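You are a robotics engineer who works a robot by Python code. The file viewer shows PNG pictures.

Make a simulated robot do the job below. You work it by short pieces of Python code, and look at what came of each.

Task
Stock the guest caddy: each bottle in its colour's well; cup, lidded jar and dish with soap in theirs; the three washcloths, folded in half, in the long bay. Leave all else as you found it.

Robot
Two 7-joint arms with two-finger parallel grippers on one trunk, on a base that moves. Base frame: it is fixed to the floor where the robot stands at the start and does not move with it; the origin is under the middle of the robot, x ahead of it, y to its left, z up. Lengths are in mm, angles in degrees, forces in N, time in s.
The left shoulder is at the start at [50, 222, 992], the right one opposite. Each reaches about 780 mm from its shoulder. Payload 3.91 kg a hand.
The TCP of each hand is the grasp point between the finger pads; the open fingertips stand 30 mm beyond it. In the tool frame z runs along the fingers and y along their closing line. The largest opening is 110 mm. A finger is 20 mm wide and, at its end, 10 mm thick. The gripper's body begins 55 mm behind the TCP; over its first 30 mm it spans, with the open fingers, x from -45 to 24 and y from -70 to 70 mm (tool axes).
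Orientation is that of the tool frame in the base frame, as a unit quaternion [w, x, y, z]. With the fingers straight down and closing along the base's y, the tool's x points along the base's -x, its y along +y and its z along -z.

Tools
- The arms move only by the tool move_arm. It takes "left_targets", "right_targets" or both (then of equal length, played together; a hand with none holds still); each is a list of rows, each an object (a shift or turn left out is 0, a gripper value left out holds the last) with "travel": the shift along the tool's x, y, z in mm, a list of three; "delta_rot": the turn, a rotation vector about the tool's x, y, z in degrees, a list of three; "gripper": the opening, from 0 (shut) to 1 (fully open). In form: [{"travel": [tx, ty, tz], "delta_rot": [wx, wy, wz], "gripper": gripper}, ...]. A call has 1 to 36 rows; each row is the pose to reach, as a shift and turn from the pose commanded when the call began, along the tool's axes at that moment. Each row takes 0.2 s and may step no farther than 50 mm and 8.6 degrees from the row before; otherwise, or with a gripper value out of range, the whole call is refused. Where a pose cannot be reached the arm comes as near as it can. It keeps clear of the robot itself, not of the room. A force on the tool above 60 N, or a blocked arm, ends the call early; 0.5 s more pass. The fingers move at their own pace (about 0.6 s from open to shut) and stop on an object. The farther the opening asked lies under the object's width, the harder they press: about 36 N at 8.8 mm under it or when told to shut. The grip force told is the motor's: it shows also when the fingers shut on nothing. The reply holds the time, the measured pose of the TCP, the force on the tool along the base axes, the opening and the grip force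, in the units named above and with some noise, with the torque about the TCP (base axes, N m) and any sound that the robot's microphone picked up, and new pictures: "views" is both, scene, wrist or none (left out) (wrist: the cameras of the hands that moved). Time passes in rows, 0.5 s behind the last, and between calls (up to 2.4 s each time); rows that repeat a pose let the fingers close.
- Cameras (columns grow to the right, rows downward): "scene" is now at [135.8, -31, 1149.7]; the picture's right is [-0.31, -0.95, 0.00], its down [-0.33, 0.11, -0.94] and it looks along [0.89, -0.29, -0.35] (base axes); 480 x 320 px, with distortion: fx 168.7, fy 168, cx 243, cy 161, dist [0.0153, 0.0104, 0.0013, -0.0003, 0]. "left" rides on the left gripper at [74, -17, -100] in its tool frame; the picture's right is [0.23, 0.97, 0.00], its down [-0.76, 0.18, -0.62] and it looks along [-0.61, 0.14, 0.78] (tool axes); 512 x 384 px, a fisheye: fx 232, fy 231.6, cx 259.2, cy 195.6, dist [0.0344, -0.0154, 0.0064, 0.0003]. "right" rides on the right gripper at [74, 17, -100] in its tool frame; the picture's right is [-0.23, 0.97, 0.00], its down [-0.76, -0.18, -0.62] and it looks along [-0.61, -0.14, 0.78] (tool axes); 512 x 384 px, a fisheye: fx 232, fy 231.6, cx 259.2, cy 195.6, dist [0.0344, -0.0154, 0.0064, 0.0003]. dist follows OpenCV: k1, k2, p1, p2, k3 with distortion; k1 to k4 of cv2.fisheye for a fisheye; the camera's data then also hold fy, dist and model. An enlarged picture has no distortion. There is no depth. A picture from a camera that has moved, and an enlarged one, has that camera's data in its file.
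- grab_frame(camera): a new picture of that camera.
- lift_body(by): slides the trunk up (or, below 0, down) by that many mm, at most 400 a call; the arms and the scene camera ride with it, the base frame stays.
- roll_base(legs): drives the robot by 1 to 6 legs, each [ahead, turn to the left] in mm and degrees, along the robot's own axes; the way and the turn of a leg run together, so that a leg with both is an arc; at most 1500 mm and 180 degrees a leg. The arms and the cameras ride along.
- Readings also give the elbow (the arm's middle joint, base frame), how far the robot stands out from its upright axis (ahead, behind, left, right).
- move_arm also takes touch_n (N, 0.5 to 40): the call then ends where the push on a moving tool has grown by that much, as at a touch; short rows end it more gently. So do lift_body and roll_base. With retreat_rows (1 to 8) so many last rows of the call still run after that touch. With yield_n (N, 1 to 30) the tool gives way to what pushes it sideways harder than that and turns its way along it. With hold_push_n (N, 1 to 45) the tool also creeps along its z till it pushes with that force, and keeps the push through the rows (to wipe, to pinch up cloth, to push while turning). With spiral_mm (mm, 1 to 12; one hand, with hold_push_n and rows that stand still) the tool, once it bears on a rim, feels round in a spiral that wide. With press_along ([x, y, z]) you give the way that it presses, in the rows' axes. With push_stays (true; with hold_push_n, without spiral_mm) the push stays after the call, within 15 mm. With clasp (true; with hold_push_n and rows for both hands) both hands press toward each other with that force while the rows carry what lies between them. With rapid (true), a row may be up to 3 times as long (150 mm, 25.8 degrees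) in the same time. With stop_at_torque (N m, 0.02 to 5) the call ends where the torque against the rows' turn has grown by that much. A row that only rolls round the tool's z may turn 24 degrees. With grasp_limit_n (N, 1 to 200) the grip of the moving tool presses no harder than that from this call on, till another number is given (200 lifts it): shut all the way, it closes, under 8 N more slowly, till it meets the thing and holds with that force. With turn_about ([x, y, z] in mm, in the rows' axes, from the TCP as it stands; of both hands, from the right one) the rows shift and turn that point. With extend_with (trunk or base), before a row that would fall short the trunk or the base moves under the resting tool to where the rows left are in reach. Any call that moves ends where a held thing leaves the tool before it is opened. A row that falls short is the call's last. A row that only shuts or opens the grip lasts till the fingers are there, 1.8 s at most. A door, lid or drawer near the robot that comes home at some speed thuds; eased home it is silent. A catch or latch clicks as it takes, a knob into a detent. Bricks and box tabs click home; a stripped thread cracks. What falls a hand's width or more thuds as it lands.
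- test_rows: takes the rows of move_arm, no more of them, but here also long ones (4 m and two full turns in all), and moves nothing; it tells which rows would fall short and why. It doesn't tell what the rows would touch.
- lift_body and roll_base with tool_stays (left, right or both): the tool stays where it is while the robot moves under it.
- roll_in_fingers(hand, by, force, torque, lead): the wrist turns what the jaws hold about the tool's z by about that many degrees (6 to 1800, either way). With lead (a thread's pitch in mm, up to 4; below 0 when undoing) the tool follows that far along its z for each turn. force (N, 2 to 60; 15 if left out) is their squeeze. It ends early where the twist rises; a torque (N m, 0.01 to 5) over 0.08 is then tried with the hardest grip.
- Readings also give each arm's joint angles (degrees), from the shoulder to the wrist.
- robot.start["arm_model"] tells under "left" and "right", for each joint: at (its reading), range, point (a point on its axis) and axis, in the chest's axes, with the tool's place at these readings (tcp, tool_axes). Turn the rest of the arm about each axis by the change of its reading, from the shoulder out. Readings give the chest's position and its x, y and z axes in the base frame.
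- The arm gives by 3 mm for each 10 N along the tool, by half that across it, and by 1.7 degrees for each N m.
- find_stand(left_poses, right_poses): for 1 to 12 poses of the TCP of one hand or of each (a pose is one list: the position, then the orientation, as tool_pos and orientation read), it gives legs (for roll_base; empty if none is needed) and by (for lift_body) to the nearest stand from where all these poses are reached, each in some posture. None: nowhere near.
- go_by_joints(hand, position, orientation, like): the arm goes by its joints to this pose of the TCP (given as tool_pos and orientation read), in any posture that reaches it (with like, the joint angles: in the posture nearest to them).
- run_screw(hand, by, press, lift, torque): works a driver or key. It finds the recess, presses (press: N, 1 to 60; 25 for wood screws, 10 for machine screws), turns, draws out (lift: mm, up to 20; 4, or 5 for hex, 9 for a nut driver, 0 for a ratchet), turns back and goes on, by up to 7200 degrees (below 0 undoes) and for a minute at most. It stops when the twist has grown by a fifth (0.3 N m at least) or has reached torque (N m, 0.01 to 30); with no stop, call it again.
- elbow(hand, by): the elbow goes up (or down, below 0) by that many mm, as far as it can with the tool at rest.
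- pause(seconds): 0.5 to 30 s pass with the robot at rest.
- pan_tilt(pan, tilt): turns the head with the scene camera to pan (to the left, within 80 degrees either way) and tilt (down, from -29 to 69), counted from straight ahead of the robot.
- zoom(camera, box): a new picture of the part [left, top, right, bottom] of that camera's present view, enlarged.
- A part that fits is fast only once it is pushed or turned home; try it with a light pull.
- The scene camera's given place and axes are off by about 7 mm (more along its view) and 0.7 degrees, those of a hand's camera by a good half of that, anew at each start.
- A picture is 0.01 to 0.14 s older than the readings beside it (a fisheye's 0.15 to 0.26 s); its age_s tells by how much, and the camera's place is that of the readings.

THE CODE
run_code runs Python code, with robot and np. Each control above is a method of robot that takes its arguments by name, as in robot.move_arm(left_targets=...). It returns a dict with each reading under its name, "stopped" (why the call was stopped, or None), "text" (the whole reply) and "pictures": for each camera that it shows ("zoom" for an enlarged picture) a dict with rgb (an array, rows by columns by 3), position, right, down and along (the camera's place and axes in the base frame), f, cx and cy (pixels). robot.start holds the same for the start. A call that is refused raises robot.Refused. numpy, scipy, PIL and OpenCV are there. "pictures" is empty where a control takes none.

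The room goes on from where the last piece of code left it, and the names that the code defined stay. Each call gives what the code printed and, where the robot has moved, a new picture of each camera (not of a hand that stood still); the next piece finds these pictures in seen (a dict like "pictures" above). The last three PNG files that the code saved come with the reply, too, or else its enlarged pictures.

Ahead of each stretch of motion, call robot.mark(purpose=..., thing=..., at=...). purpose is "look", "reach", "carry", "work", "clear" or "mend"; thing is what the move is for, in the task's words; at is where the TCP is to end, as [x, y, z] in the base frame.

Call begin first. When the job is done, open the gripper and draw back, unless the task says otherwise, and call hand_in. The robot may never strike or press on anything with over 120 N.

Request:
begin()

```text
The code runs in /workdir/runs/start0.
time_s: 0.0
left_tool_pos: [412.2, 132.0, 1114.6]
left_orientation: [0.0, 0.0, 1.0, 0.0]
left_wrist_force: [0.0, 0.0, 0.0]
left_wrist_torque: [0.0, 0.0, 0.0]
left_opening: 110.0
left_grip_force: 0.0
left_joint angles: [151.7, 20.3, -125.5, 75.7, -34.9, 100.2, -138.3]
left_elbow: [195.0, 309.9, 1237.0]
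right_tool_pos: [375.9, -232.8, 1126.4]
right_orientation: [0.001, -0.001, 1.0, -0.001]
right_wrist_force: [0.0, 0.0, 0.0]
right_wrist_torque: [0.0, 0.0, 0.0]
right_opening: 110.0
right_grip_force: 0.0
right_joint angles: [-23.6, 142.2, 56.4, 84.6, -42.8, 108.3, -141.0]
right_elbow: [158.1, -392.0, 1211.9]
trunk travel left (down, up): [-234.0, 249.0]
robot x, y, heading: [2.4, -2.6, -0.1]
stands out: [460.0, 290.0, 380.0, 470.0]
chest position: [-0.0, 0.0, 991.7]
chest axes: [[1.0, 0.0, 0.0], [0.0, 1.0, 0.0], [0.0, 0.0, 1.0]]
head pan, tilt: [-17.9, 20.2]
at 0 s; pictures: scene, right, left
```

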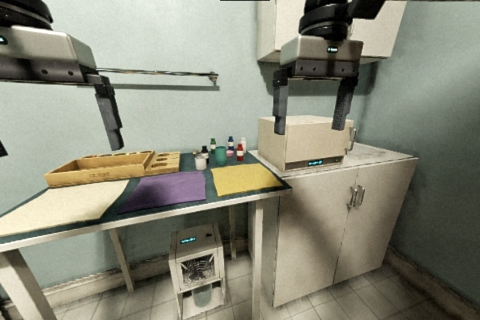

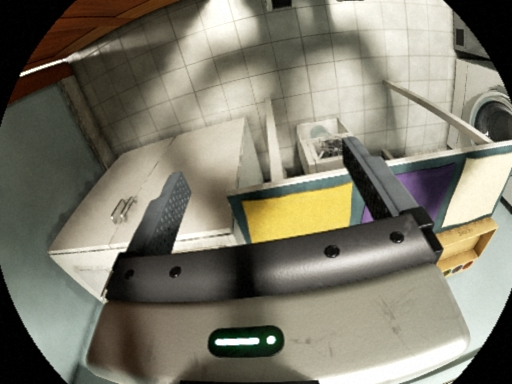

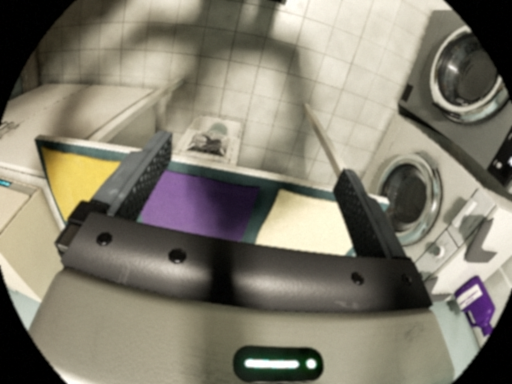

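```python
import numpy as np, cv2
from PIL import Image
print(robot.start.keys())
for k,v in robot.start['pictures'].items():
    print(k,{a:(b if a!='rgb' else b.shape) for a,b in v.items()})
print(robot.start['arm_model'])
z=robot.zoom(camera='scene',box=[30,120,190,226])
z2=robot.zoom(camera='scene',box=[170,125,260,185])
z3=robot.zoom(camera='scene',box=[0,100,300,300])
print({a:(b if a!='rgb' else b.shape) for a,b in z['pictures']['zoom'].items()})
```

```text
dict_keys(['stopped', 'text', 'time_s', 'left_tool_pos', 'left_orientation', 'left_wrist_force', 'left_wrist_torque', 'left_opening', 'left_grip_force', 'left_joint angles', 'left_elbow', 'right_tool_pos', 'right_orientation', 'right_wrist_force', 'right_wrist_torque', 'right_opening', 'right_grip_force', 'right_joint angles', 'right_elbow', 'trunk travel left (down, up)', 'robot x, y, heading', 'stands out', 'chest position', 'chest axes', 'head pan, tilt', 'pictures', 'arm_model'])
scene {'position': array([ 135.8,  -31. , 1149.7]), 'right': array([-0.3078, -0.9514,  0.    ]), 'down': array([-0.3292,  0.1065, -0.9382]), 'along': array([ 0.8927, -0.2888, -0.346 ]), 'f': 168.7, 'cx': 243.0, 'cy': 161.0, 'fy': 168.0, 'dist': array([ 0.0153,  0.0104,  0.0013, -0.0003,  0.    ]), 'model': 'radial', 'age_s': 0.115, 'rgb': (320, 480, 3)}
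right {'position': array([ 302.5, -215.8, 1227.6]), 'right': array([ 2.270e-01,  9.739e-01, -8.000e-04]), 'down': array([ 0.7613, -0.1769,  0.6238]), 'along': array([ 0.6074, -0.1422, -0.7816]), 'f': 232.0, 'cx': 259.2, 'cy': 195.6, 'fy': 231.6, 'dist': array([ 0.0344, -0.0154,  0.0064,  0.0003]), 'model': 'fisheye', 'age_s': 0.244, 'rgb': (384, 512, 3)}
left {'position': array([ 338.6,  113.7, 1214.9]), 'right': array([-2.270e-01,  9.739e-01, -9.000e-04]), 'down': array([0.7618, 0.1781, 0.6228]), 'along': array([ 0.6067,  0.1407, -0.7824]), 'f': 232.0, 'cx': 259.2, 'cy': 195.6, 'fy': 231.6, 'dist': array([ 0.0344, -0.0154,  0.0064,  0.0003]), 'model': 'fisheye', 'age_s': 0.213, 'rgb': (384, 512, 3)}
{'left': {'at': [151.73, 20.28, -125.5, 75.71, -34.87, 100.22, -138.26], 'range': [[-66.0, 170.0], [-23.0, 147.0], [-147.0, 147.0], [2.0, 144.0], [-164.0, 164.0], [-115.0, 115.0], [-172.0, 172.0]], 'point': [[50.0, 157.8, 0.0], [50.0, 222.2, 0.0], [89.7, 253.2, 73.8], [195.1, 310.1, 245.3], [268.2, 260.3, 277.9], [412.1, 132.1, 312.8], [412.2, 132.1, 257.8]], 'axis': [[0.0, -1.0, 0.0], [-0.8808, 0.0, 0.4736], [-0.4442, -0.3467, -0.8261], [0.6217, 0.5447, -0.5628], [-0.7348, 0.6544, -0.1782], [0.6651, 0.7467, -0.0004], [-0.0004, 0.0008, 1.0]], 'slides': [False, False, False, False, False, False, False], 'tcp': [412.2, 132.0, 122.8], 'tool_axes': [[-1.0, -0.0008, -0.0004], [-0.0008, 1.0, -0.0008], [0.0004, -0.0008, -1.0]]}, 'right': {'at': [-23.59, 142.19, 56.45, 84.65, -42.79, 108.25, -141.02], 'range': [[-66.0, 170.0], [-23.0, 147.0], [-147.0, 147.0], [2.0, 144.0], [-164.0, 164.0], [-115.0, 115.0], [-172.0, 172.0]], 'point': [[50.0, -157.8, 0.0], [50.0, -222.2, 0.0], [78.2, -277.0, 64.6], [158.3, -391.5, 220.4], [231.2, -349.8, 263.3], [375.6, -232.6, 324.7], [375.7, -232.7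, 269.7]], 'axis': [[0.0, -1.0, 0.0], [-0.9165, 0.0, 0.4001], [0.3161, -0.6131, 0.724], [-0.6282, 0.4366, 0.644], [0.7373, 0.5983, 0.3136], [-0.6297, 0.7768, -0.0015], [0.0013, -0.0009, -1.0]], 'slides': [False, False, False, False, False, False, False], 'tcp': [375.9, -232.8, 134.7], 'tool_axes': [[-1.0, -0.0009, -0.0013], [-0.0009, 1.0, -0.0009], [0.0013, -0.0009, -1.0]]}}
{'position': array([ 135.8,  -31. , 1149.7]), 'right': array([-0.3078, -0.9514,  0.    ]), 'down': array([-0.3292,  0.1065, -0.9382]), 'along': array([ 0.8927, -0.2888, -0.346 ]), 'f': 509.5, 'cx': 627.1, 'cy': 124.1, 'age_s': 0.115, 'rgb': (320, 480, 3)}
at 0 s; pictures: 002_zoom.png, 003_zoom.png, 004_zoom.png
```

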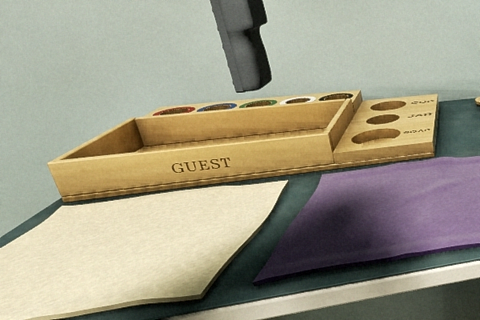

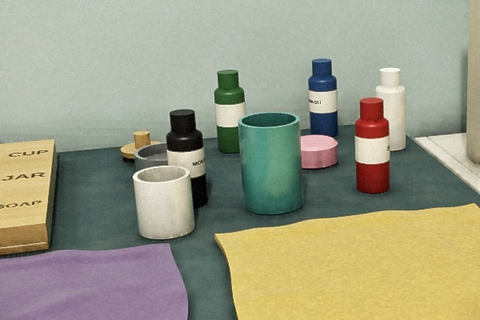

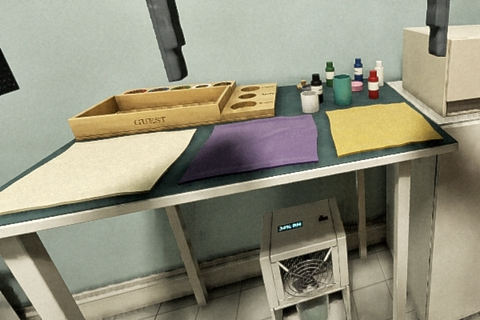

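```python
import os
from scipy.spatial.transform import Rotation as Rot
def ray(p,u,v):
    fx=p['f']; fy=p.get('fy',fx); m=p.get('model')
    K=np.array([[fx,0,p['cx']],[0,fy,p['cy']],[0,0,1.]])
    pt=np.array([[[u,v]]],float)
    if m=='fisheye':
        xd=(u-p['cx'])/fx; yd=(v-p['cy'])/fy; rd=np.hypot(xd,yd); k=p['dist']; th=rd
        for i in range(30):
            f=th*(1+k[0]*th**2+k[1]*th**4+k[2]*th**6+k[3]*th**8)-rd
            df=1+3*k[0]*th**2+5*k[1]*th**4+7*k[2]*th**6+9*k[3]*th**8
            th-=f/df
        s=np.sin(th)/max(rd,1e-9); c=np.array([xd*s,yd*s,np.cos(th)])
    elif m=='radial':
        q=cv2.undistortPointsIter(pt,K,np.array(p['dist']),None,None,(3,50,1e-9))[0,0]; c=np.array([q[0],q[1],1])
    else:
        c=np.array([(u-p['cx'])/fx,(v-p['cy'])/fy,1])
    d=c[0]*np.array(p['right'])+c[1]*np.array(p['down'])+c[2]*np.array(p['along'])
    return np.array(p['position'],float), d/np.linalg.norm(d)
def proj(p,X):
    X=np.atleast_2d(np.array(X,float))-np.array(p['position'])
    c=np.stack([X@np.array(p['right']),X@np.array(p['down']),X@np.array(p['along'])],1)
    fx=p['f']; fy=p.get('fy',fx); m=p.get('model')
    if m=='fisheye':
        r=np.hypot(c[:,0],c[:,1]); th=np.arctan2(r,c[:,2]); k=p['dist']
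        rd=th*(1+k[0]*th**2+k[1]*th**4+k[2]*th**6+k[3]*th**8)
        x=c[:,0]/np.maximum(r,1e-9)*rd; y=c[:,1]/np.maximum(r,1e-9)*rd
    else:
        x=c[:,0]/c[:,2]; y=c[:,1]/c[:,2]
        if m=='radial':
            k1,k2,p1,p2,k3=p['dist']; r2=x*x+y*y; s=1+k1*r2+k2*r2**2+k3*r2**3
            x,y=x*s+2*p1*x*y+p2*(r2+2*x*x), y*s+p1*(r2+2*y*y)+2*p2*x*y
    return np.stack([x*fx+p['cx'],y*fy+p['cy']],1)
def onz(p,u,v,z):
    o,d=ray(p,u,v); return o+d*(z-o[2])/d[2]
def tri(*obs):
    A=np.zeros((3,3)); b=np.zeros(3); R=[]
    for p,u,v in obs:
        o,d=ray(p,u,v); M=np.eye(3)-np.outer(d,d); A+=M; b+=M@o; R.append((o,M))
    X=np.linalg.solve(A,b)
    return X,[round(float(np.linalg.norm(M@(X-o))),1) for o,M in R]
def ortho(p,z,x0,x1,y0,y1,s=2.0,grid=50):
    # top view, x up, y left
    H=int((x1-x0)*s); W=int((y1-y0)*s)
    xs=x1-(np.arange(H)+.5)/s; ys=y1-(np.arange(W)+.5)/s
    XX,YY=np.meshgrid(xs,ys,indexing='ij')
    uv=proj(p,np.stack([XX.ravel(),YY.ravel(),np.full(XX.size,z)],1)).astype(np.float32)
    im=cv2.remap(np.ascontiguousarray(p['rgb']),uv[:,0].reshape(H,W),uv[:,1].reshape(H,W),cv2.INTER_CUBIC)
    if grid:
        for x in range(int(np.ceil(x0/grid))*grid,int(x1)+1,grid):
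            r=int((x1-x)*s); ov=im.copy(); cv2.line(ov,(0,r),(W,r),(255,0,0),1); im=cv2.addWeighted(ov,.4,im,.6,0); cv2.putText(im,str(x),(2,r-2),0,.4,(255,0,0),1)
        for y in range(int(np.ceil(y0/grid))*grid,int(y1)+1,grid):
            c=int((y1-y)*s); ov=im.copy(); cv2.line(ov,(c,0),(c,H),(255,0,0),1); im=cv2.addWeighted(ov,.4,im,.6,0); cv2.putText(im,str(y),(c+2,12),0,.4,(255,0,0),1)
    return im
def save(im,n): Image.fromarray(im).save(n)
def crop(p,box,s,step=20):
    l,t,r,b=box; im=cv2.resize(np.ascontiguousarray(p['rgb'][t:b,l:r]),None,fx=s,fy=s,interpolation=cv2.INTER_CUBIC)
    if step:
      for u in range((l//step+1)*step,r,step):
        c=int((u-l+.5)*s); cv2.line(im,(c,0),(c,8),(255,0,0),1); cv2.putText(im,str(u),(c-10,20),0,.4,(255,0,0),1)
      for v in range((t//step+1)*step,b,step):
        c=int((v-t+.5)*s); cv2.line(im,(0,c),(8,c),(255,0,0),1); cv2.putText(im,str(v),(10,c+4),0,.4,(255,0,0),1)
    return im
P0=robot.start['pictures']
save(crop(P0['right'],(212,120,512,290),4),'a.png')
save(crop(P0['left'],(20,110,420,280),3),'b.png')
save(crop(P0['scene'],(0,120,320,270),4),'c.png')
```

```text
at 0 s; pictures: a.png, b.png, c.png
```

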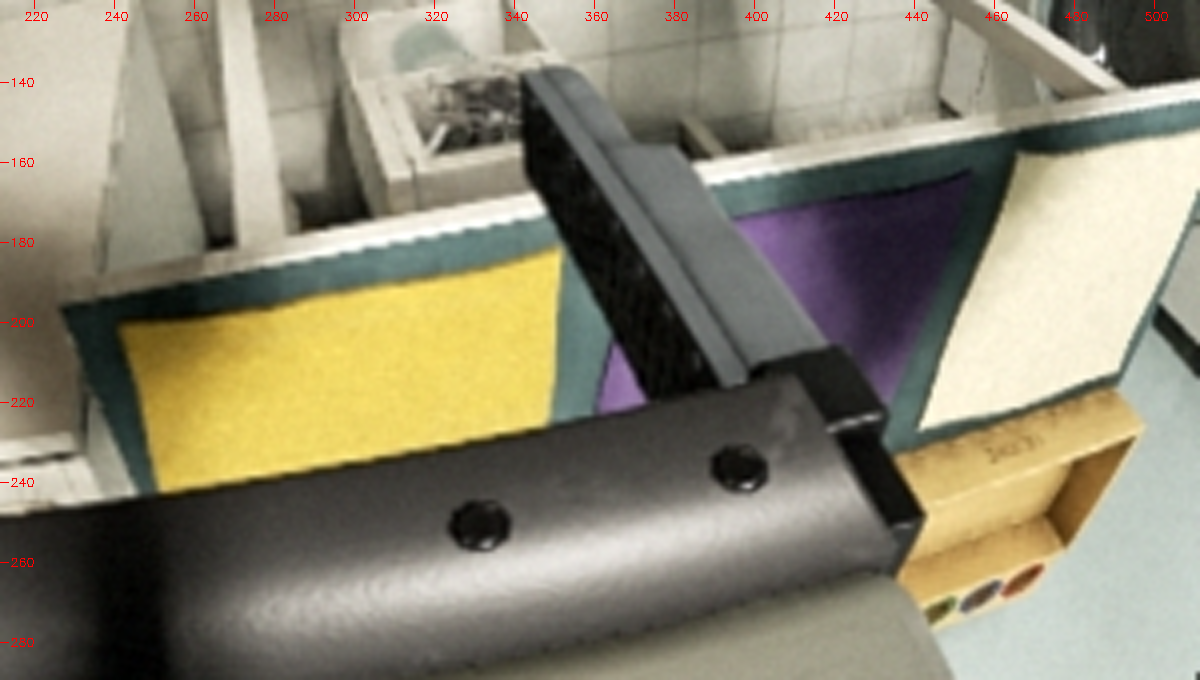

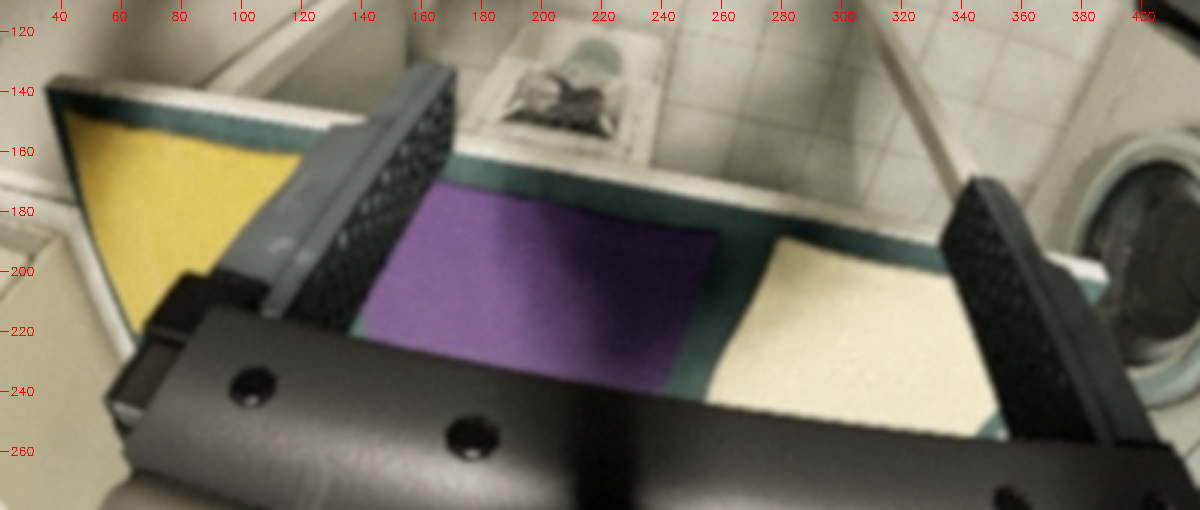

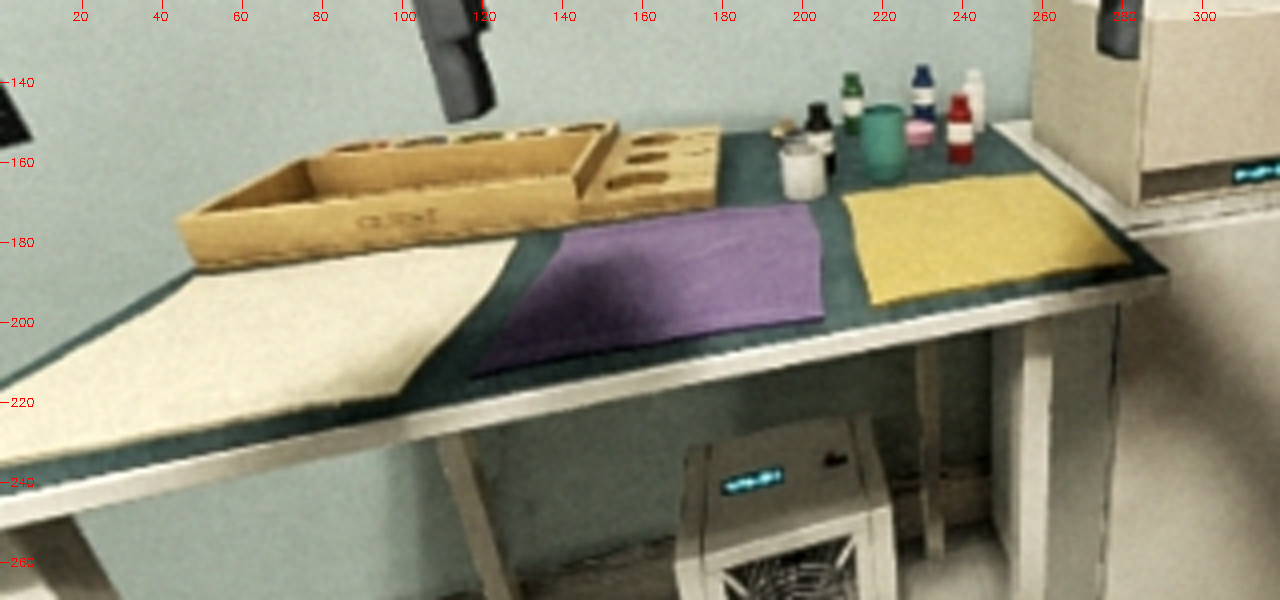

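```python
def cp(box,s,x,y): return (box[0]+x/s-.5, box[1]+y/s-.5)
R=lambda x,y:(P0['right'],)+cp((212,120),4,x,y)
L=lambda x,y:(P0['left'],)+cp((20,110),3,x,y)
S=lambda x,y:(P0['scene'],)+cp((0,120),4,x,y)
print('table fr',tri(R(62,307),L(47,90),S(1168,271)))
print('yel fr',tri(R(120,324),L(64,109),S(1132,263)))
print('yel fl',tri(R(561,249),S(872,306)))
print('pur fl',tri(R(972,170),L(721,231),S(470,376)))
print('cream fr',tri(R(1018,152),L(779,237),S(398,394)))
print('cream br',tri(R(918,430),S(518,240)))
print('caddy fl top',tri(R(1144,427),S(177,218)))
print('caddy fl bot',tri(R(1115,388),S(197,269)))
```

```text
table fr (array([ 570.15218632, -345.08282013,  864.78313313]), [1.0, 1.9, 1.1])
yel fr (array([ 578.65874081, -316.08791438,  874.30250136]), [2.1, 2.1, 1.0])
yel fl (array([588.31835818, -94.7576703 , 868.77904617]), [0.3, 0.3])
pur fl (array([589.78251826, 170.22029487, 865.2652074 ]), [0.5, 2.9, 3.2])
cream fr (array([583.82700151, 206.2802502 , 865.87839131]), [1.6, 2.8, 3.5])
cream br (array([810.93216321, 197.95078532, 866.93417698]), [1.8, 1.8])
caddy fl top (array([835.52211792, 429.52603371, 913.53040982]), [1.9, 1.9])
caddy fl bot (array([836.89680777, 432.87781507, 866.62944675]), [2.7, 2.7])
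at 0 s; pictures: none, as the robot has not moved
```

```python
save(ortho(P0['scene'],865,500,1250,-450,550,1.2),'a.png')
zz=z2['pictures']['zoom']
for n,(u,v) in dict(jar=(166,232),cup=(274,205),black=(190,201),green=(231,149),blue=(324,133),white=(391,146),red=(372,187),soap=(320,163),lid=(140,158),dish=(160,172)).items():
    print(n,onz(zz,u,v,865).round())
for n,(u,v) in dict(tablefarR=(415,125)).items(): print(n,onz(zz,u,v,865).round())
za=robot.zoom(camera='scene',box=[70,135,160,195])
zb=robot.zoom(camera='scene',box=[125,135,200,185])
```

```text
jar [836. -66. 865.]
cup [ 870. -163.  865.]
black [903. -93. 865.]
green [1047. -151.  865.]
blue [1074. -259.  865.]
white [1005. -315.  865.]
red [ 888. -259.  865.]
soap [ 972. -229.  865.]
lid [1045.  -58.  865.]
dish [993. -74. 865.]
tablefarR [1073. -367.  865.]
at 0 s; pictures: a.png
```

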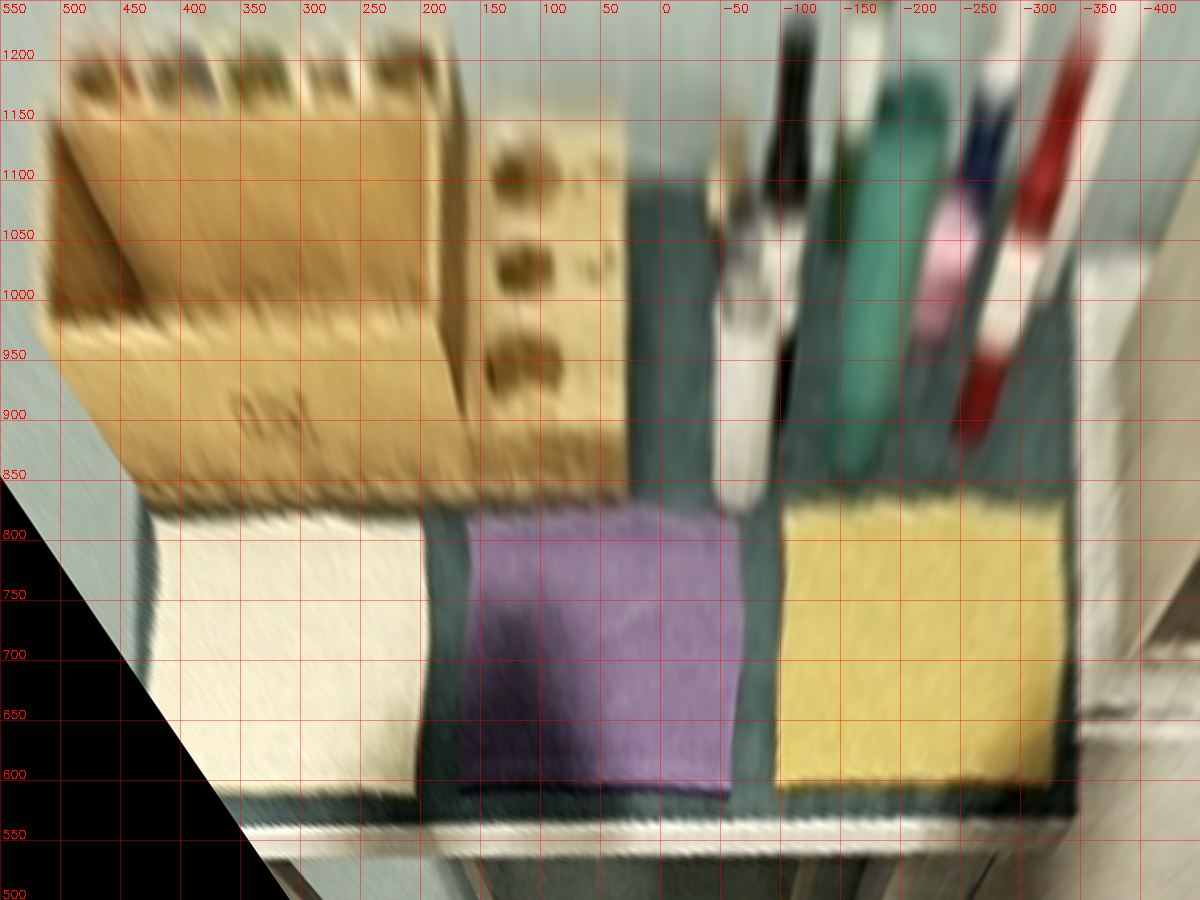

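```python
def onx(p,u,v,x):
    o,d=ray(p,u,v); return o+d*(x-o[0])/d[0]
def ony(p,u,v,y):
    o,d=ray(p,u,v); return o+d*(y-o[1])/d[1]
sc=P0['scene']
print('wall/floor',onz(sc,60,312,0),onz(sc,160,275,0),onz(sc,240,252,0))
print('cup back',onx(sc,258,60,1120)); c=onx(sc,258,60,1120); print('front',ony(sc,274,50,c[1]))
print('rail',onx(sc,213,77,1080),onx(sc,100,70,1080))
print('dehum',onz(sc,183,319,0),onz(sc,226,304,0))
print('base?',onz(P0['right'],283,4,0),onz(P0['right'],283,4,200),onz(P0['left'],272,1,0),onz(P0['left'],272,1,200))
print('dehum r',onz(P0['right'],298,122,0),onz(P0['right'],337,118,0))
print('legs',onz(P0['right'],269,98,0),onz(P0['right'],386,81,0),onz(P0['left'],307,104,0))
save(crop(sc,(0,0,480,320),2.5,40),'a.png')
save(crop(P0['right'],(0,0,512,200),2.5,40),'b.png')
save(zb['pictures']['zoom']['rgb'],'c.png')
```

```text
wall/floor [1074.22368718  749.49080307    0.        ] [1109.2232869   255.69436082    0.        ] [1110.63645786 -321.39764124    0.        ]
cup back [1120.         -435.60916238 1349.29142497]
front [ 935.80984797 -435.60916238 1354.7673436 ]
rail [1080.         -178.35639268 1253.03083279] [1080.          284.87042477 1257.97809541]
dehum [802.27611229 100.67452036   0.        ] [ 795.63763514 -138.81277732    0.        ]
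base? [157.54551125 -68.15559233   0.        ] [181.16142666 -92.20974803 200.        ] [142.44812026 127.82356115   0.        ] [174.73915323 125.49850376 200.        ]
dehum r [ 793.46488205 -109.20934301    0.        ] [809.09554897 116.11089003   0.        ]
legs [ 624.80757523 -238.78619902    0.        ] [624.67029311 427.55102091   0.        ] [613.25191027 438.4839258    0.        ]
at 0 s; pictures: a.png, b.png, c.png
```

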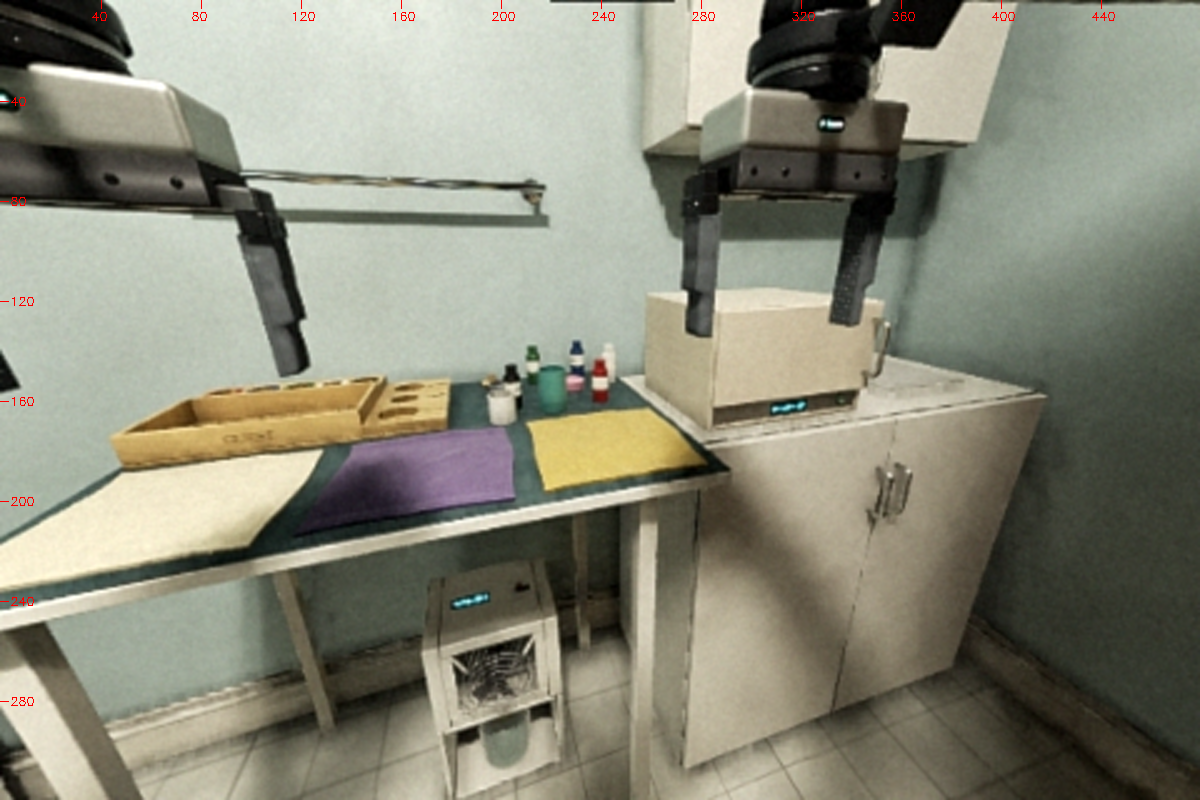

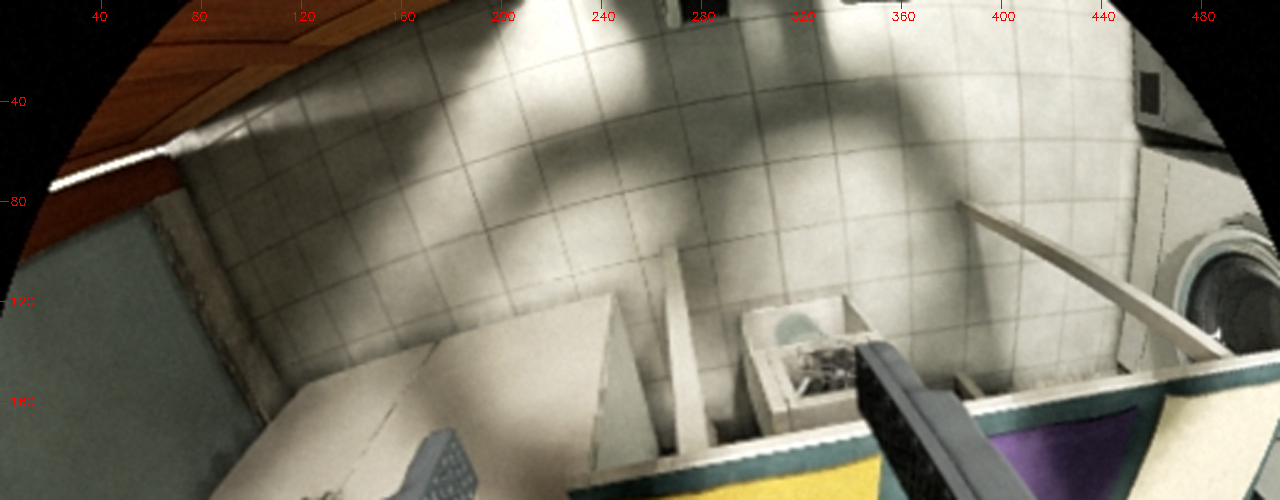

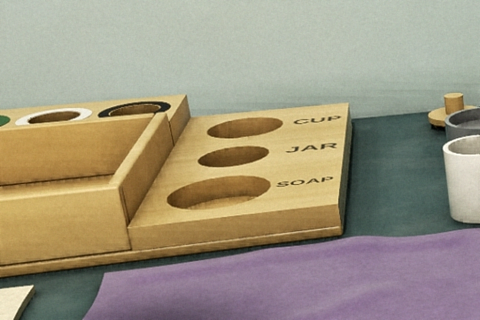

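```python
LOG=[]  # (tag, cam, picture, readings)
def keep(tag,r):
    for c,p in r['pictures'].items():
        LOG.append((tag,c,p,{k:v for k,v in r.items() if k not in('pictures','text')}))
keep('start',robot.start)
robot.mark(purpose='look',thing='caddy, bottles and washcloths',at=[376,-233,1326])
r=robot.lift_body(by=200)
r=robot.pan_tilt(pan=0,tilt=35); keep('up',r); print(r['text'])
S1=r['pictures']['scene']
Z1a=robot.zoom(camera='scene',box=[240,115,330,175])['pictures']['zoom']
Z1b=robot.zoom(camera='scene',box=[140,115,250,188])['pictures']['zoom']
```

```text
time_s: 4.0
left_tool_pos: [412.2, 132.2, 1314.5]
left_orientation: [0.0, 0.0, 1.0, 0.0]
left_wrist_force: [0.6, -3.1, 0.0]
left_wrist_torque: [0.48, 0.1, 0.1]
left_opening: 110.0
left_grip_force: 0.0
left_joint angles: [151.7, 20.4, -125.4, 75.8, -35.0, 100.2, -138.2]
left_elbow: [195.0, 311.0, 1437.0]
right_tool_pos: [375.8, -232.9, 1326.3]
right_orientation: [0.001, -0.001, 1.0, -0.001]
right_wrist_force: [0.6, -0.3, -1.8]
right_wrist_torque: [0.31, -0.16, -0.01]
right_opening: 110.0
right_grip_force: 0.1
right_joint angles: [-23.6, 142.1, 56.4, 84.8, -42.8, 108.2, -141.0]
right_elbow: [158.0, -392.0, 1412.0]
trunk travel left (down, up): [-434.0, 49.0]
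robot x, y, heading: [2.4, -2.6, -0.1]
stands out: [460.0, 290.0, 380.0, 470.0]
chest position: [0.0, -0.0, 1192.1]
chest axes: [[1.0, 0.0, 0.0], [0.0, 1.0, 0.0], [0.0, 0.0, 1.0]]
head pan, tilt: [-0.1, 35.1]
at 4 s; pictures: scene, right, left, 009_zoom.png, 010_zoom.png
```

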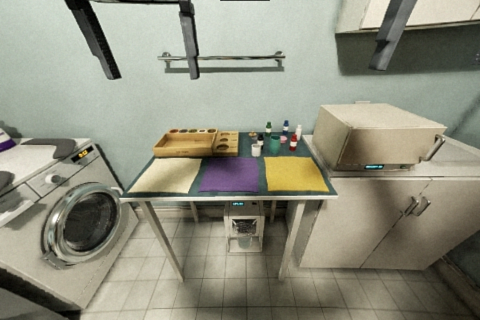

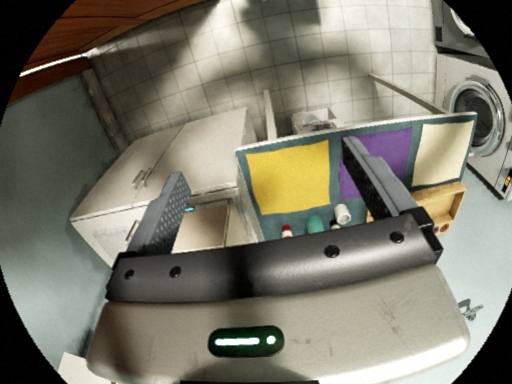

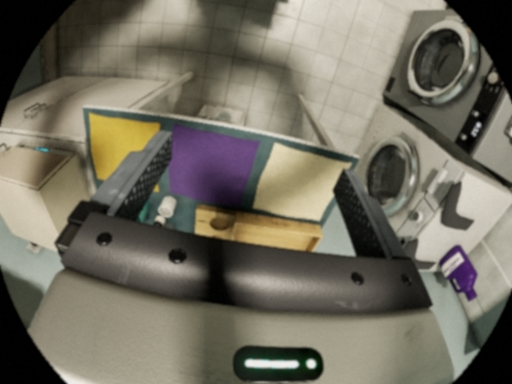

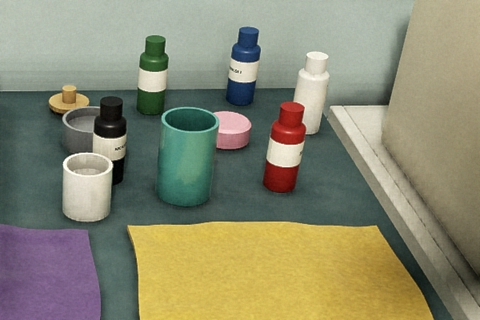

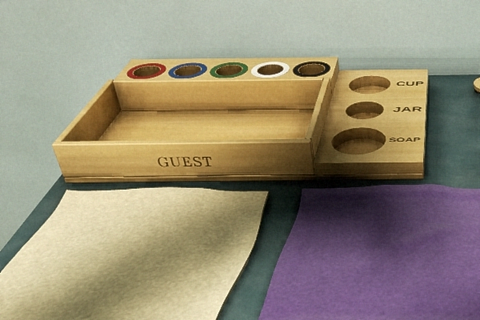

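```python
keep('up_w',{'pictures':{k:seen[k] for k in('left','right')},**{k:v for k,v in r.items() if k!='pictures'}})
Z0a=z2['pictures']['zoom']; Z0b=z['pictures']['zoom']; Z0c=zb['pictures']['zoom']
for n,(a,b) in dict(green=((228,72),(155,38)),blue=((321,61),(249,30)),white=((390,70),(317,55)),red=((372,100),(292,106)),black=((182,112),(111,100)),cup=((269,120),(190,119)),jar=((162,175),(87,164)),knob=((141,133),(69,87)),soap=((318,141),(229,121))).items():
    X,e=tri((Z0a,)+a,(Z1a,)+b); print(n,X.round(1),e)
for n,(a,b) in dict(red=((175,110),(147,71)),blue=((216,106),(188,70)),green=((259,103),(229,70)),white=((298,100),(270,70)),black=((336,96),(311,69)),cup=((389,105),(369,84)),jar=((384,119),(365,110)),soap=((376,135),(358,141)),flt=((48,162),(52,143)),frt=((330,134),(313,139)),frb=((436,157),(423,179)),brt=((440,94),(428,70))).items():
    X,e=tri((Z0b,)+a,(Z1b,)+b); print('well',n,X.round(1),e)
print('rail',tri((P0['scene'],213,77),(S1,280,58)))
print('wall',onz(S1,200,220,0), onz(Z1a,200,90,865))
AM=robot.start['arm_model']
def fk(h,q):
    m=AM[h]; Rm=np.eye(3); t=np.zeros(3); pts=[]
    for i in range(7):
        a=np.array(m['axis'][i]); a/=np.linalg.norm(a); p=np.array(m['point'][i])
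        pts.append(Rm@p+t)
        Ri=Rot.from_rotvec(a*np.radians(q[i]-m['at'][i])).as_matrix()
        t=t+Rm@(p-Ri@p); Rm=Rm@Ri
    return Rm@np.array(m['tcp'])+t, Rm@np.array(m['tool_axes']).T, np.array(pts)
for h in('left','right'):
    p=np.array(AM[h]['point']); print(np.linalg.norm(p[3]-p[1]),np.linalg.norm(p[5]-p[3]))
    print(fk(h,[60,60,0,2,0,0,0])[2].round())
```

```text
green [1089.3 -157.3  937.7] [1.7, 1.7]
blue [1110.3 -266.   938.6] [0.7, 0.7]
white [1035.7 -323.1  940. ] [1.1, 1.1]
red [ 908.6 -264.   942.6] [1.3, 1.3]
black [925.4 -93.1 941. ] [1.2, 1.2]
cup [ 896.4 -165.4  935.3] [1.0, 1.0]
jar [865.6 -67.7 904.3] [1.3, 1.3]
knob [1087.4  -62.   879. ] [0.9, 0.9]
soap [1003.2 -232.6  878.3] [2.7, 2.7]
well red [1041.2  397.4  902.5] [2.5, 2.5]
well blue [1039.8  343.1  904.1] [1.4, 1.4]
well green [1046.2  289.5  901.4] [2.5, 2.5]
well white [1046.2  234.9  901.2] [2.1, 2.1]
well black [1045.4  179.5  902.9] [2.2, 2.2]
well cup [1050.9  103.7  878. ] [2.3, 2.3]
well jar [974.9 102.8 878.5] [1.8, 1.8]
well soap [886.7 102.8 884.3] [1.7, 1.7]
well flt [845.  437.4 907. ] [2.0, 2.0]
well frt [860.4 151.5 902. ] [0.2, 0.2]
well frb [849.2  25.3 855.3] [2.2, 2.2]
well brt [1100.4   23.3  875.8] [3.2, 3.2]
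rail (array([1135.85525004, -187.90240102, 1259.30871371]), [0.8, 0.8])
wall [1085.485637    388.58890701    0.        ] [1108.39568197 -217.73972606  865.        ]
298.2490737621829 288.6680619673746
[[  50.  158.    0.]
 [  50.  222.    0.]
 [  89.  300.  -22.]
 [ 189.  480.  -57.]
 [ 221.  560.  -95.]
 [ 309.  730. -138.]
 [ 334.  777. -150.]]
298.2742697585563 288.69878766631496
[[  50. -158.    0.]
 [  50. -222.    0.]
 [  89. -299.  -22.]
 [ 189. -480.  -57.]
 [ 221. -560.  -95.]
 [ 309. -730. -138.]
 [ 334. -777. -150.]]
at 4 s; pictures: none, as the robot has not moved
```

```python
robot.mark(purpose='look',thing='floor in front of the table',at=[376,-233,1326])
r=robot.pan_tilt(pan=0,tilt=55); keep('up2',r); S2=r['pictures']['scene']
print({a:b for a,b in S2.items() if a!='rgb'}); print({a:b for a,b in S1.items() if a!='rgb'})
save(crop(S2,(0,0,480,320),2.5,40),'a.png')
```

```text
{'position': array([ 1.1670e+02, -1.0000e-01,  1.2944e+03]), 'right': array([-0.0017, -1.    ,  0.    ]), 'down': array([-0.8196,  0.0014, -0.573 ]), 'along': array([ 0.573 , -0.001 , -0.8196]), 'f': 168.7, 'cx': 243.0, 'cy': 161.0, 'fy': 168.0, 'dist': array([ 0.0153,  0.0104,  0.0013, -0.0003,  0.    ]), 'model': 'radial', 'age_s': 0.12}
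{'position': array([ 1.3470e+02, -1.0000e-01,  1.3245e+03]), 'right': array([-0.0018, -1.    ,  0.    ]), 'down': array([-0.5748,  0.001 , -0.8183]), 'along': array([ 0.8183, -0.0015, -0.5748]), 'f': 168.7, 'cx': 243.0, 'cy': 161.0, 'fy': 168.0, 'dist': array([ 0.0153,  0.0104,  0.0013, -0.0003,  0.    ]), 'model': 'radial', 'age_s': 0.119}
at 5 s; pictures: scene, a.png
```

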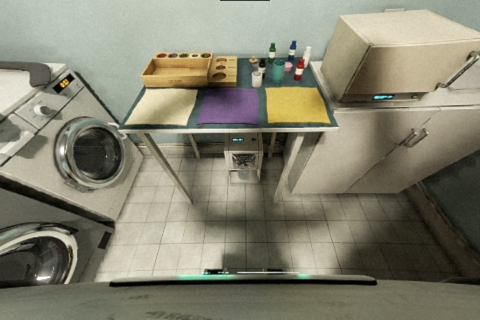

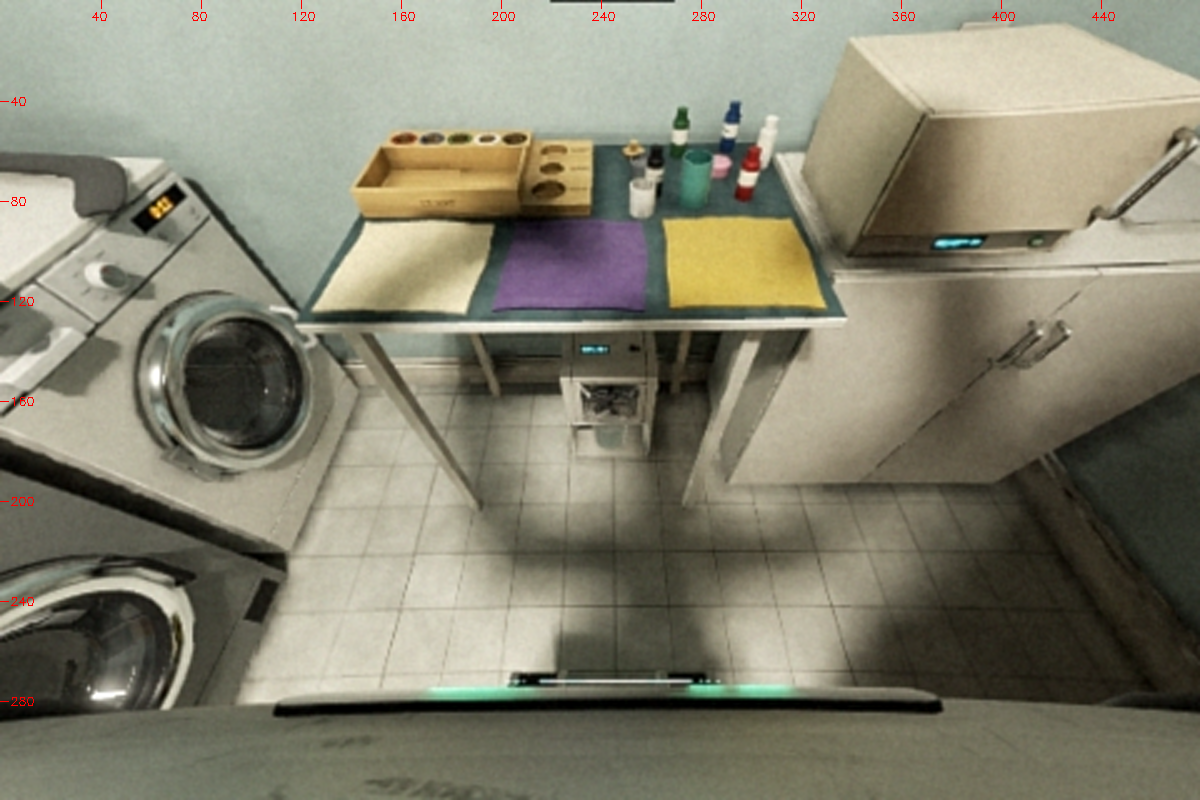

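```python
Z2a=robot.zoom(camera='scene',box=[240,34,324,90])['pictures']['zoom']
Z2b=robot.zoom(camera='scene',box=[138,34,240,102])['pictures']['zoom']
Z2c=robot.zoom(camera='scene',box=[150,125,300,225])['pictures']['zoom']
```

```text
at 5 s; pictures: 014_zoom.png, 015_zoom.png, 016_zoom.png
```

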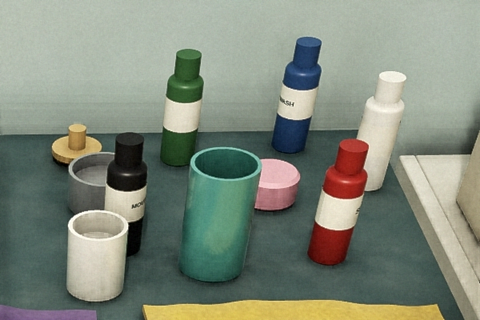

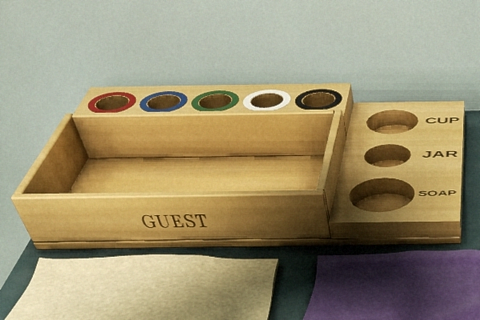

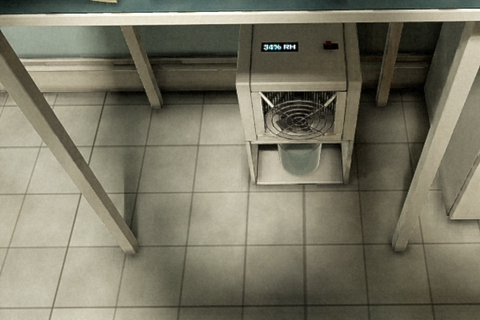

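```python
for n,(u,v) in dict(legFL=(131,253),legFR=(400,251),legBL=(157,108),legBR=(382,106),skirt=(200,92),skirt2=(70,93),dehL=(257,184),dehR=(344,184),cab=(449,218)).items(): print(n,onz(Z2c,u,v,0).round())
print('edge',onz(Z2c,240,10,862).round(), onz(Z2a,230,133,862).round())
for n,(u,v) in dict(green=(178,157),blue=(289,144),white=(371,182),red=(328,253),black=(123,245),cup=(213,263),jar=(96,286),soap=(273,194),lid=(77,155),dish=(97,197)).items(): print(n,onz(Z2a,u,v,862).round())
from scipy.optimize import least_squares
def toolR(az,tilt,flip=True,roll=0):
    # fingers lean by tilt from straight down toward azimuth az; flip: camera on far side
    R0=np.diag([1.,-1,-1]) if flip else np.diag([-1.,1,-1])
    return Rot.from_euler('z',az,degrees=True).as_matrix()@Rot.from_euler('y',-tilt,degrees=True).as_matrix()@R0@Rot.from_euler('z',roll,degrees=True).as_matrix()
def quat(Rm):
    q=Rot.from_matrix(Rm).as_quat(); return [float(q[3]),float(q[0]),float(q[1]),float(q[2])]
def q2R(q): return Rot.from_quat([q[1],q[2],q[3],q[0]]).as_matrix()
def ik(h,X,Rm,stand,q0):
    bx,by,hd,cz=stand; Rb=Rot.from_euler('z',hd,degrees=True).as_matrix()
    Xc=Rb.T@(np.array(X,float)-[bx,by,cz]); Rc=Rb.T@Rm
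    rg=np.array(AM[h]['range']); q0=np.clip(q0,rg[:,0]+2.1,rg[:,1]-2.1)
    def f(q):
        p,Rr,_=fk(h,q); return np.r_[p-Xc,200*Rot.from_matrix(Rr@Rc.T).as_rotvec(),.02*(q-q0)]
    s=least_squares(f,q0,bounds=(rg[:,0]+2,rg[:,1]-2))
    return s.x,np.linalg.norm(s.fun[:6]),(fk(h,s.x)[2]@Rb.T+[bx,by,cz])
def wristdist(h,X,Rm,stand):
    bx,by,hd,cz=stand; Rb=Rot.from_euler('z',hd,degrees=True).as_matrix()
    sh=Rb@np.array([50,222.2 if h=='left' else -222.2,0])+[bx,by,cz]
    return np.linalg.norm(np.array(X)-190*Rm[:,2]-sh)
T=dict(blue=(1085,-260),green=(1055,-152),white=(1012,-315),wred=(1030,395),wblue=(1030,341),wblack=(1030,178))
for h,st in [('right',(410,200,0,1120)),('right',(400,230,15,1120)),('right',(375,200,30,1120)),('right',(370,150,45,1120)),('left',(370,0,-45,1120)),('left',(375,-40,-30,1120)),('right',(410,40,0,1120)),('left',(410,40,0,1120))]:
    bx,by,hd,cz=st; sh=Rot.from_euler('z',hd,degrees=True).apply([50,222.2 if h=='left' else -222.2,0])+[bx,by,cz]
    for tilt in(30,45):
        print(h,st,tilt,{n:round(wristdist(h,[x,y,925],toolR(np.degrees(np.arctan2(y-sh[1],x-sh[0])),tilt),st)) for n,(x,y) in T.items()})
```

```text
legFL [605. 411.   0.]
legFR [ 609. -259.    0.]
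legBL [1049.  412.    0.]
legBR [1055. -255.    0.]
skirt [1108.  290.    0.]
skirt2 [1105.  683.    0.]
dehL [796. 105.   0.]
dehR [ 796. -129.    0.]
cab [ 697. -395.    0.]
edge [565.  63. 862.] [1109. -204.  862.]
green [1062. -150.  862.]
blue [1087. -257.  862.]
white [1015. -319.  862.]
red [ 897. -258.  862.]
black [910. -90. 862.]
cup [ 882. -161.  862.]
jar [848. -64. 862.]
soap [ 994. -228.  862.]
lid [1066.  -57.  862.]
dish [989. -72. 862.]
right (410, 200, 0, 1120) 30 {'blue': 575, 'green': 515, 'white': 531, 'wred': 612, 'wblue': 582, 'wblack': 510}
right (410, 200, 0, 1120) 45 {'blue': 538, 'green': 479, 'white': 494, 'wred': 575, 'wblue': 545, 'wblack': 474}
right (400, 230, 15, 1120) 30 {'blue': 553, 'green': 484, 'white': 518, 'wred': 546, 'wblue': 516, 'wblack': 451}
right (400, 230, 15, 1120) 45 {'blue': 516, 'green': 448, 'white': 481, 'wred': 509, 'wblue': 480, 'wblack': 415}
right (375, 200, 30, 1120) 30 {'blue': 534, 'green': 463, 'white': 501, 'wred': 524, 'wblue': 494, 'wblack': 427}
right (375, 200, 30, 1120) 45 {'blue': 497, 'green': 427, 'white': 464, 'wred': 487, 'wblue': 458, 'wblack': 392}
right (370, 150, 45, 1120) 30 {'blue': 503, 'green': 431, 'white': 472, 'wred': 500, 'wblue': 468, 'wblack': 397}
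right (370, 150, 45, 1120) 45 {'blue': 466, 'green': 395, 'white': 435, 'wred': 464, 'wblue': 432, 'wblack': 362}
left (370, 0, -45, 1120) 30 {'blue': 553, 'green': 469, 'white': 533, 'wred': 448, 'wblue': 422, 'wblack': 377}
left (370, 0, -45, 1120) 45 {'blue': 516, 'green': 433, 'white': 496, 'wred': 412, 'wblue': 387, 'wblack': 342}
left (375, -40, -30, 1120) 30 {'blue': 583, 'green': 501, 'white': 561, 'wred': 474, 'wblue': 450, 'wblack': 409}
left (375, -40, -30, 1120) 45 {'blue': 546, 'green': 465, 'white': 524, 'wred': 437, 'wblue': 414, 'wblack': 374}
right (410, 40, 0, 1120) 30 {'blue': 536, 'green': 502, 'white': 474, 'wred': 717, 'wblue': 679, 'wblack': 580}
right (410, 40, 0, 1120) 45 {'blue': 499, 'green': 465, 'white': 438, 'wred': 680, 'wblue': 642, 'wblack': 543}
left (410, 40, 0, 1120) 30 {'blue': 720, 'green': 631, 'white': 704, 'wred': 491, 'wblue': 481, 'wblack': 482}
left (410, 40, 0, 1120) 45 {'blue': 683, 'green': 594, 'white': 667, 'wred': 455, 'wblue': 445, 'wblack': 446}
at 5 s; pictures: none, as the robot has not moved
```

```python
robot.mark(purpose='reach',thing='bottles',at=[816,145,1326])
r=robot.roll_base(legs=[[90,28],[327,0]]); keep('drive',r); print(r['text'])
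r=robot.pan_tilt(pan=-42,tilt=48); keep('stand',r); S3=r['pictures']['scene']
print({a:b for a,b in S3.items() if a!='rgb'})
```

```text
time_s: 8.9
left_tool_pos: [671.1, 490.7, 1314.8]
left_orientation: [0.001, -0.248, 0.969, 0.0]
left_wrist_force: [2.4, -1.4, 0.6]
left_wrist_torque: [0.22, 0.3, 0.03]
left_opening: 110.0
left_grip_force: 0.2
left_joint angles: [151.7, 20.4, -125.4, 75.8, -35.0, 100.2, -138.1]
left_elbow: [396.0, 544.0, 1437.0]
right_tool_pos: [814.3, 153.3, 1326.8]
right_orientation: [0.001, -0.248, 0.969, -0.001]
right_wrist_force: [-1.5, 2.4, 0.6]
right_wrist_torque: [-0.01, -0.09, -0.05]
right_opening: 110.0
right_grip_force: 0.1
right_joint angles: [-23.6, 142.2, 56.4, 84.7, -42.8, 108.2, -141.0]
right_elbow: [700.0, -90.0, 1412.0]
trunk travel left (down, up): [-434.0, 48.0]
robot x, y, heading: [375.8, 177.2, 29.0]
stands out: [460.0, 290.0, 380.0, 470.0]
chest position: [373.1, 177.3, 1192.1]
chest axes: [[0.8774, 0.4797, 0.0008], [-0.4797, 0.8774, -0.0001], [-0.0008, -0.0004, 1.0]]
head pan, tilt: [-0.1, 55.0]
{'position': array([ 491.3,  177.6, 1304.2]), 'right': array([-0.2313, -0.9729,  0.    ]), 'down': array([-0.7234,  0.172 , -0.6686]), 'along': array([ 0.6505, -0.1546, -0.7436]), 'f': 168.7, 'cx': 243.0, 'cy': 161.0, 'fy': 168.0, 'dist': array([ 0.0153,  0.0104,  0.0013, -0.0003,  0.    ]), 'model': 'radial', 'age_s': 0.108}
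at 10 s; pictures: scene, right, left
```

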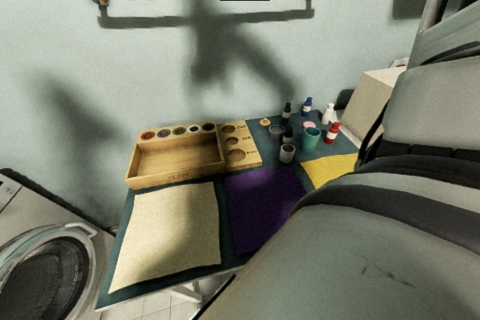

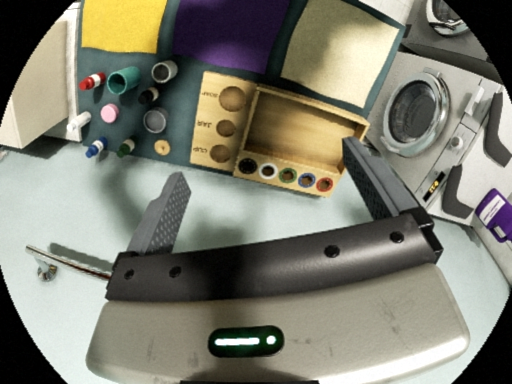

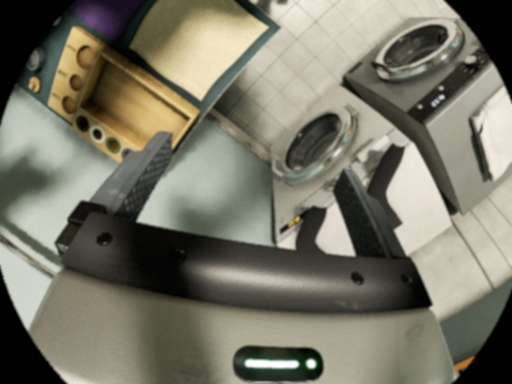

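```python
rr=robot.grab_frame(camera='right'); keep('stand_w',rr); R3=rr['pictures']['right']
rl=robot.grab_frame(camera='left'); keep('stand_w',rl); L3=rl['pictures']['left']
print(rr.keys())
ZR3a=robot.zoom(camera='right',box=[60,50,200,170])['pictures']['zoom']
ZR3b=robot.zoom(camera='right',box=[180,60,380,210])['pictures']['zoom']
Z3a=robot.zoom(camera='scene',box=[250,92,358,168])['pictures']['zoom']
Z3b=robot.zoom(camera='scene',box=[120,105,270,205])['pictures']['zoom']
for q in(ZR3a,ZR3b,Z3a,Z3b): print(q['rgb'].shape,q['f'],q['cx'],q['cy'],q['along'])
save(np.vstack([np.hstack([cv2.copyMakeBorder(q['rgb'],0,400-q['rgb'].shape[0],0,520-q['rgb'].shape[1],0) for q in row]) for row in((ZR3a,ZR3b),(Z3a,Z3b))]),'a.png')
```

```text
dict_keys(['stopped', 'text', 'taken', 'pictures'])
(512, 512, 3) 465.6 633.6 514.2 [ 0.601   0.1668 -0.7816]
(512, 512, 3) 490.5 195.2 417.3 [ 0.601   0.1668 -0.7816]
(320, 480, 3) 707.8 -14.0 290.3 [ 0.6505 -0.1546 -0.7436]
(320, 480, 3) 538.6 391.0 179.3 [ 0.6505 -0.1546 -0.7436]
Traceback (most recent call last):
  File "code12", line 10, in <module>
    save(np.vstack([np.hstack([cv2.copyMakeBorder(q['rgb'],0,400-q['rgb'].shape[0],0,520-q['rgb'].shape[1],0) for q in row]) for row in((ZR3a,ZR3b),(Z3a,Z3b))]),'a.png')
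                               ~~~~~~~~~~~~~~~~~~^^^^^^^^^^^^^^^^^^^^^^^^^^^^^^^^^^^^^^^^^^^^^^^^^^^^^^^^^^^^
cv2.error: OpenCV(4.12.0) /io/opencv/modules/core/src/copy.cpp:1160: error: (-215:Assertion failed) top >= 0 && bottom >= 0 && left >= 0 && right >= 0 && _src.dims() <= 2 in function 'copyMakeBorder'
at 10 s; pictures: 023_zoom.png, 024_zoom.png, 025_zoom.png
```

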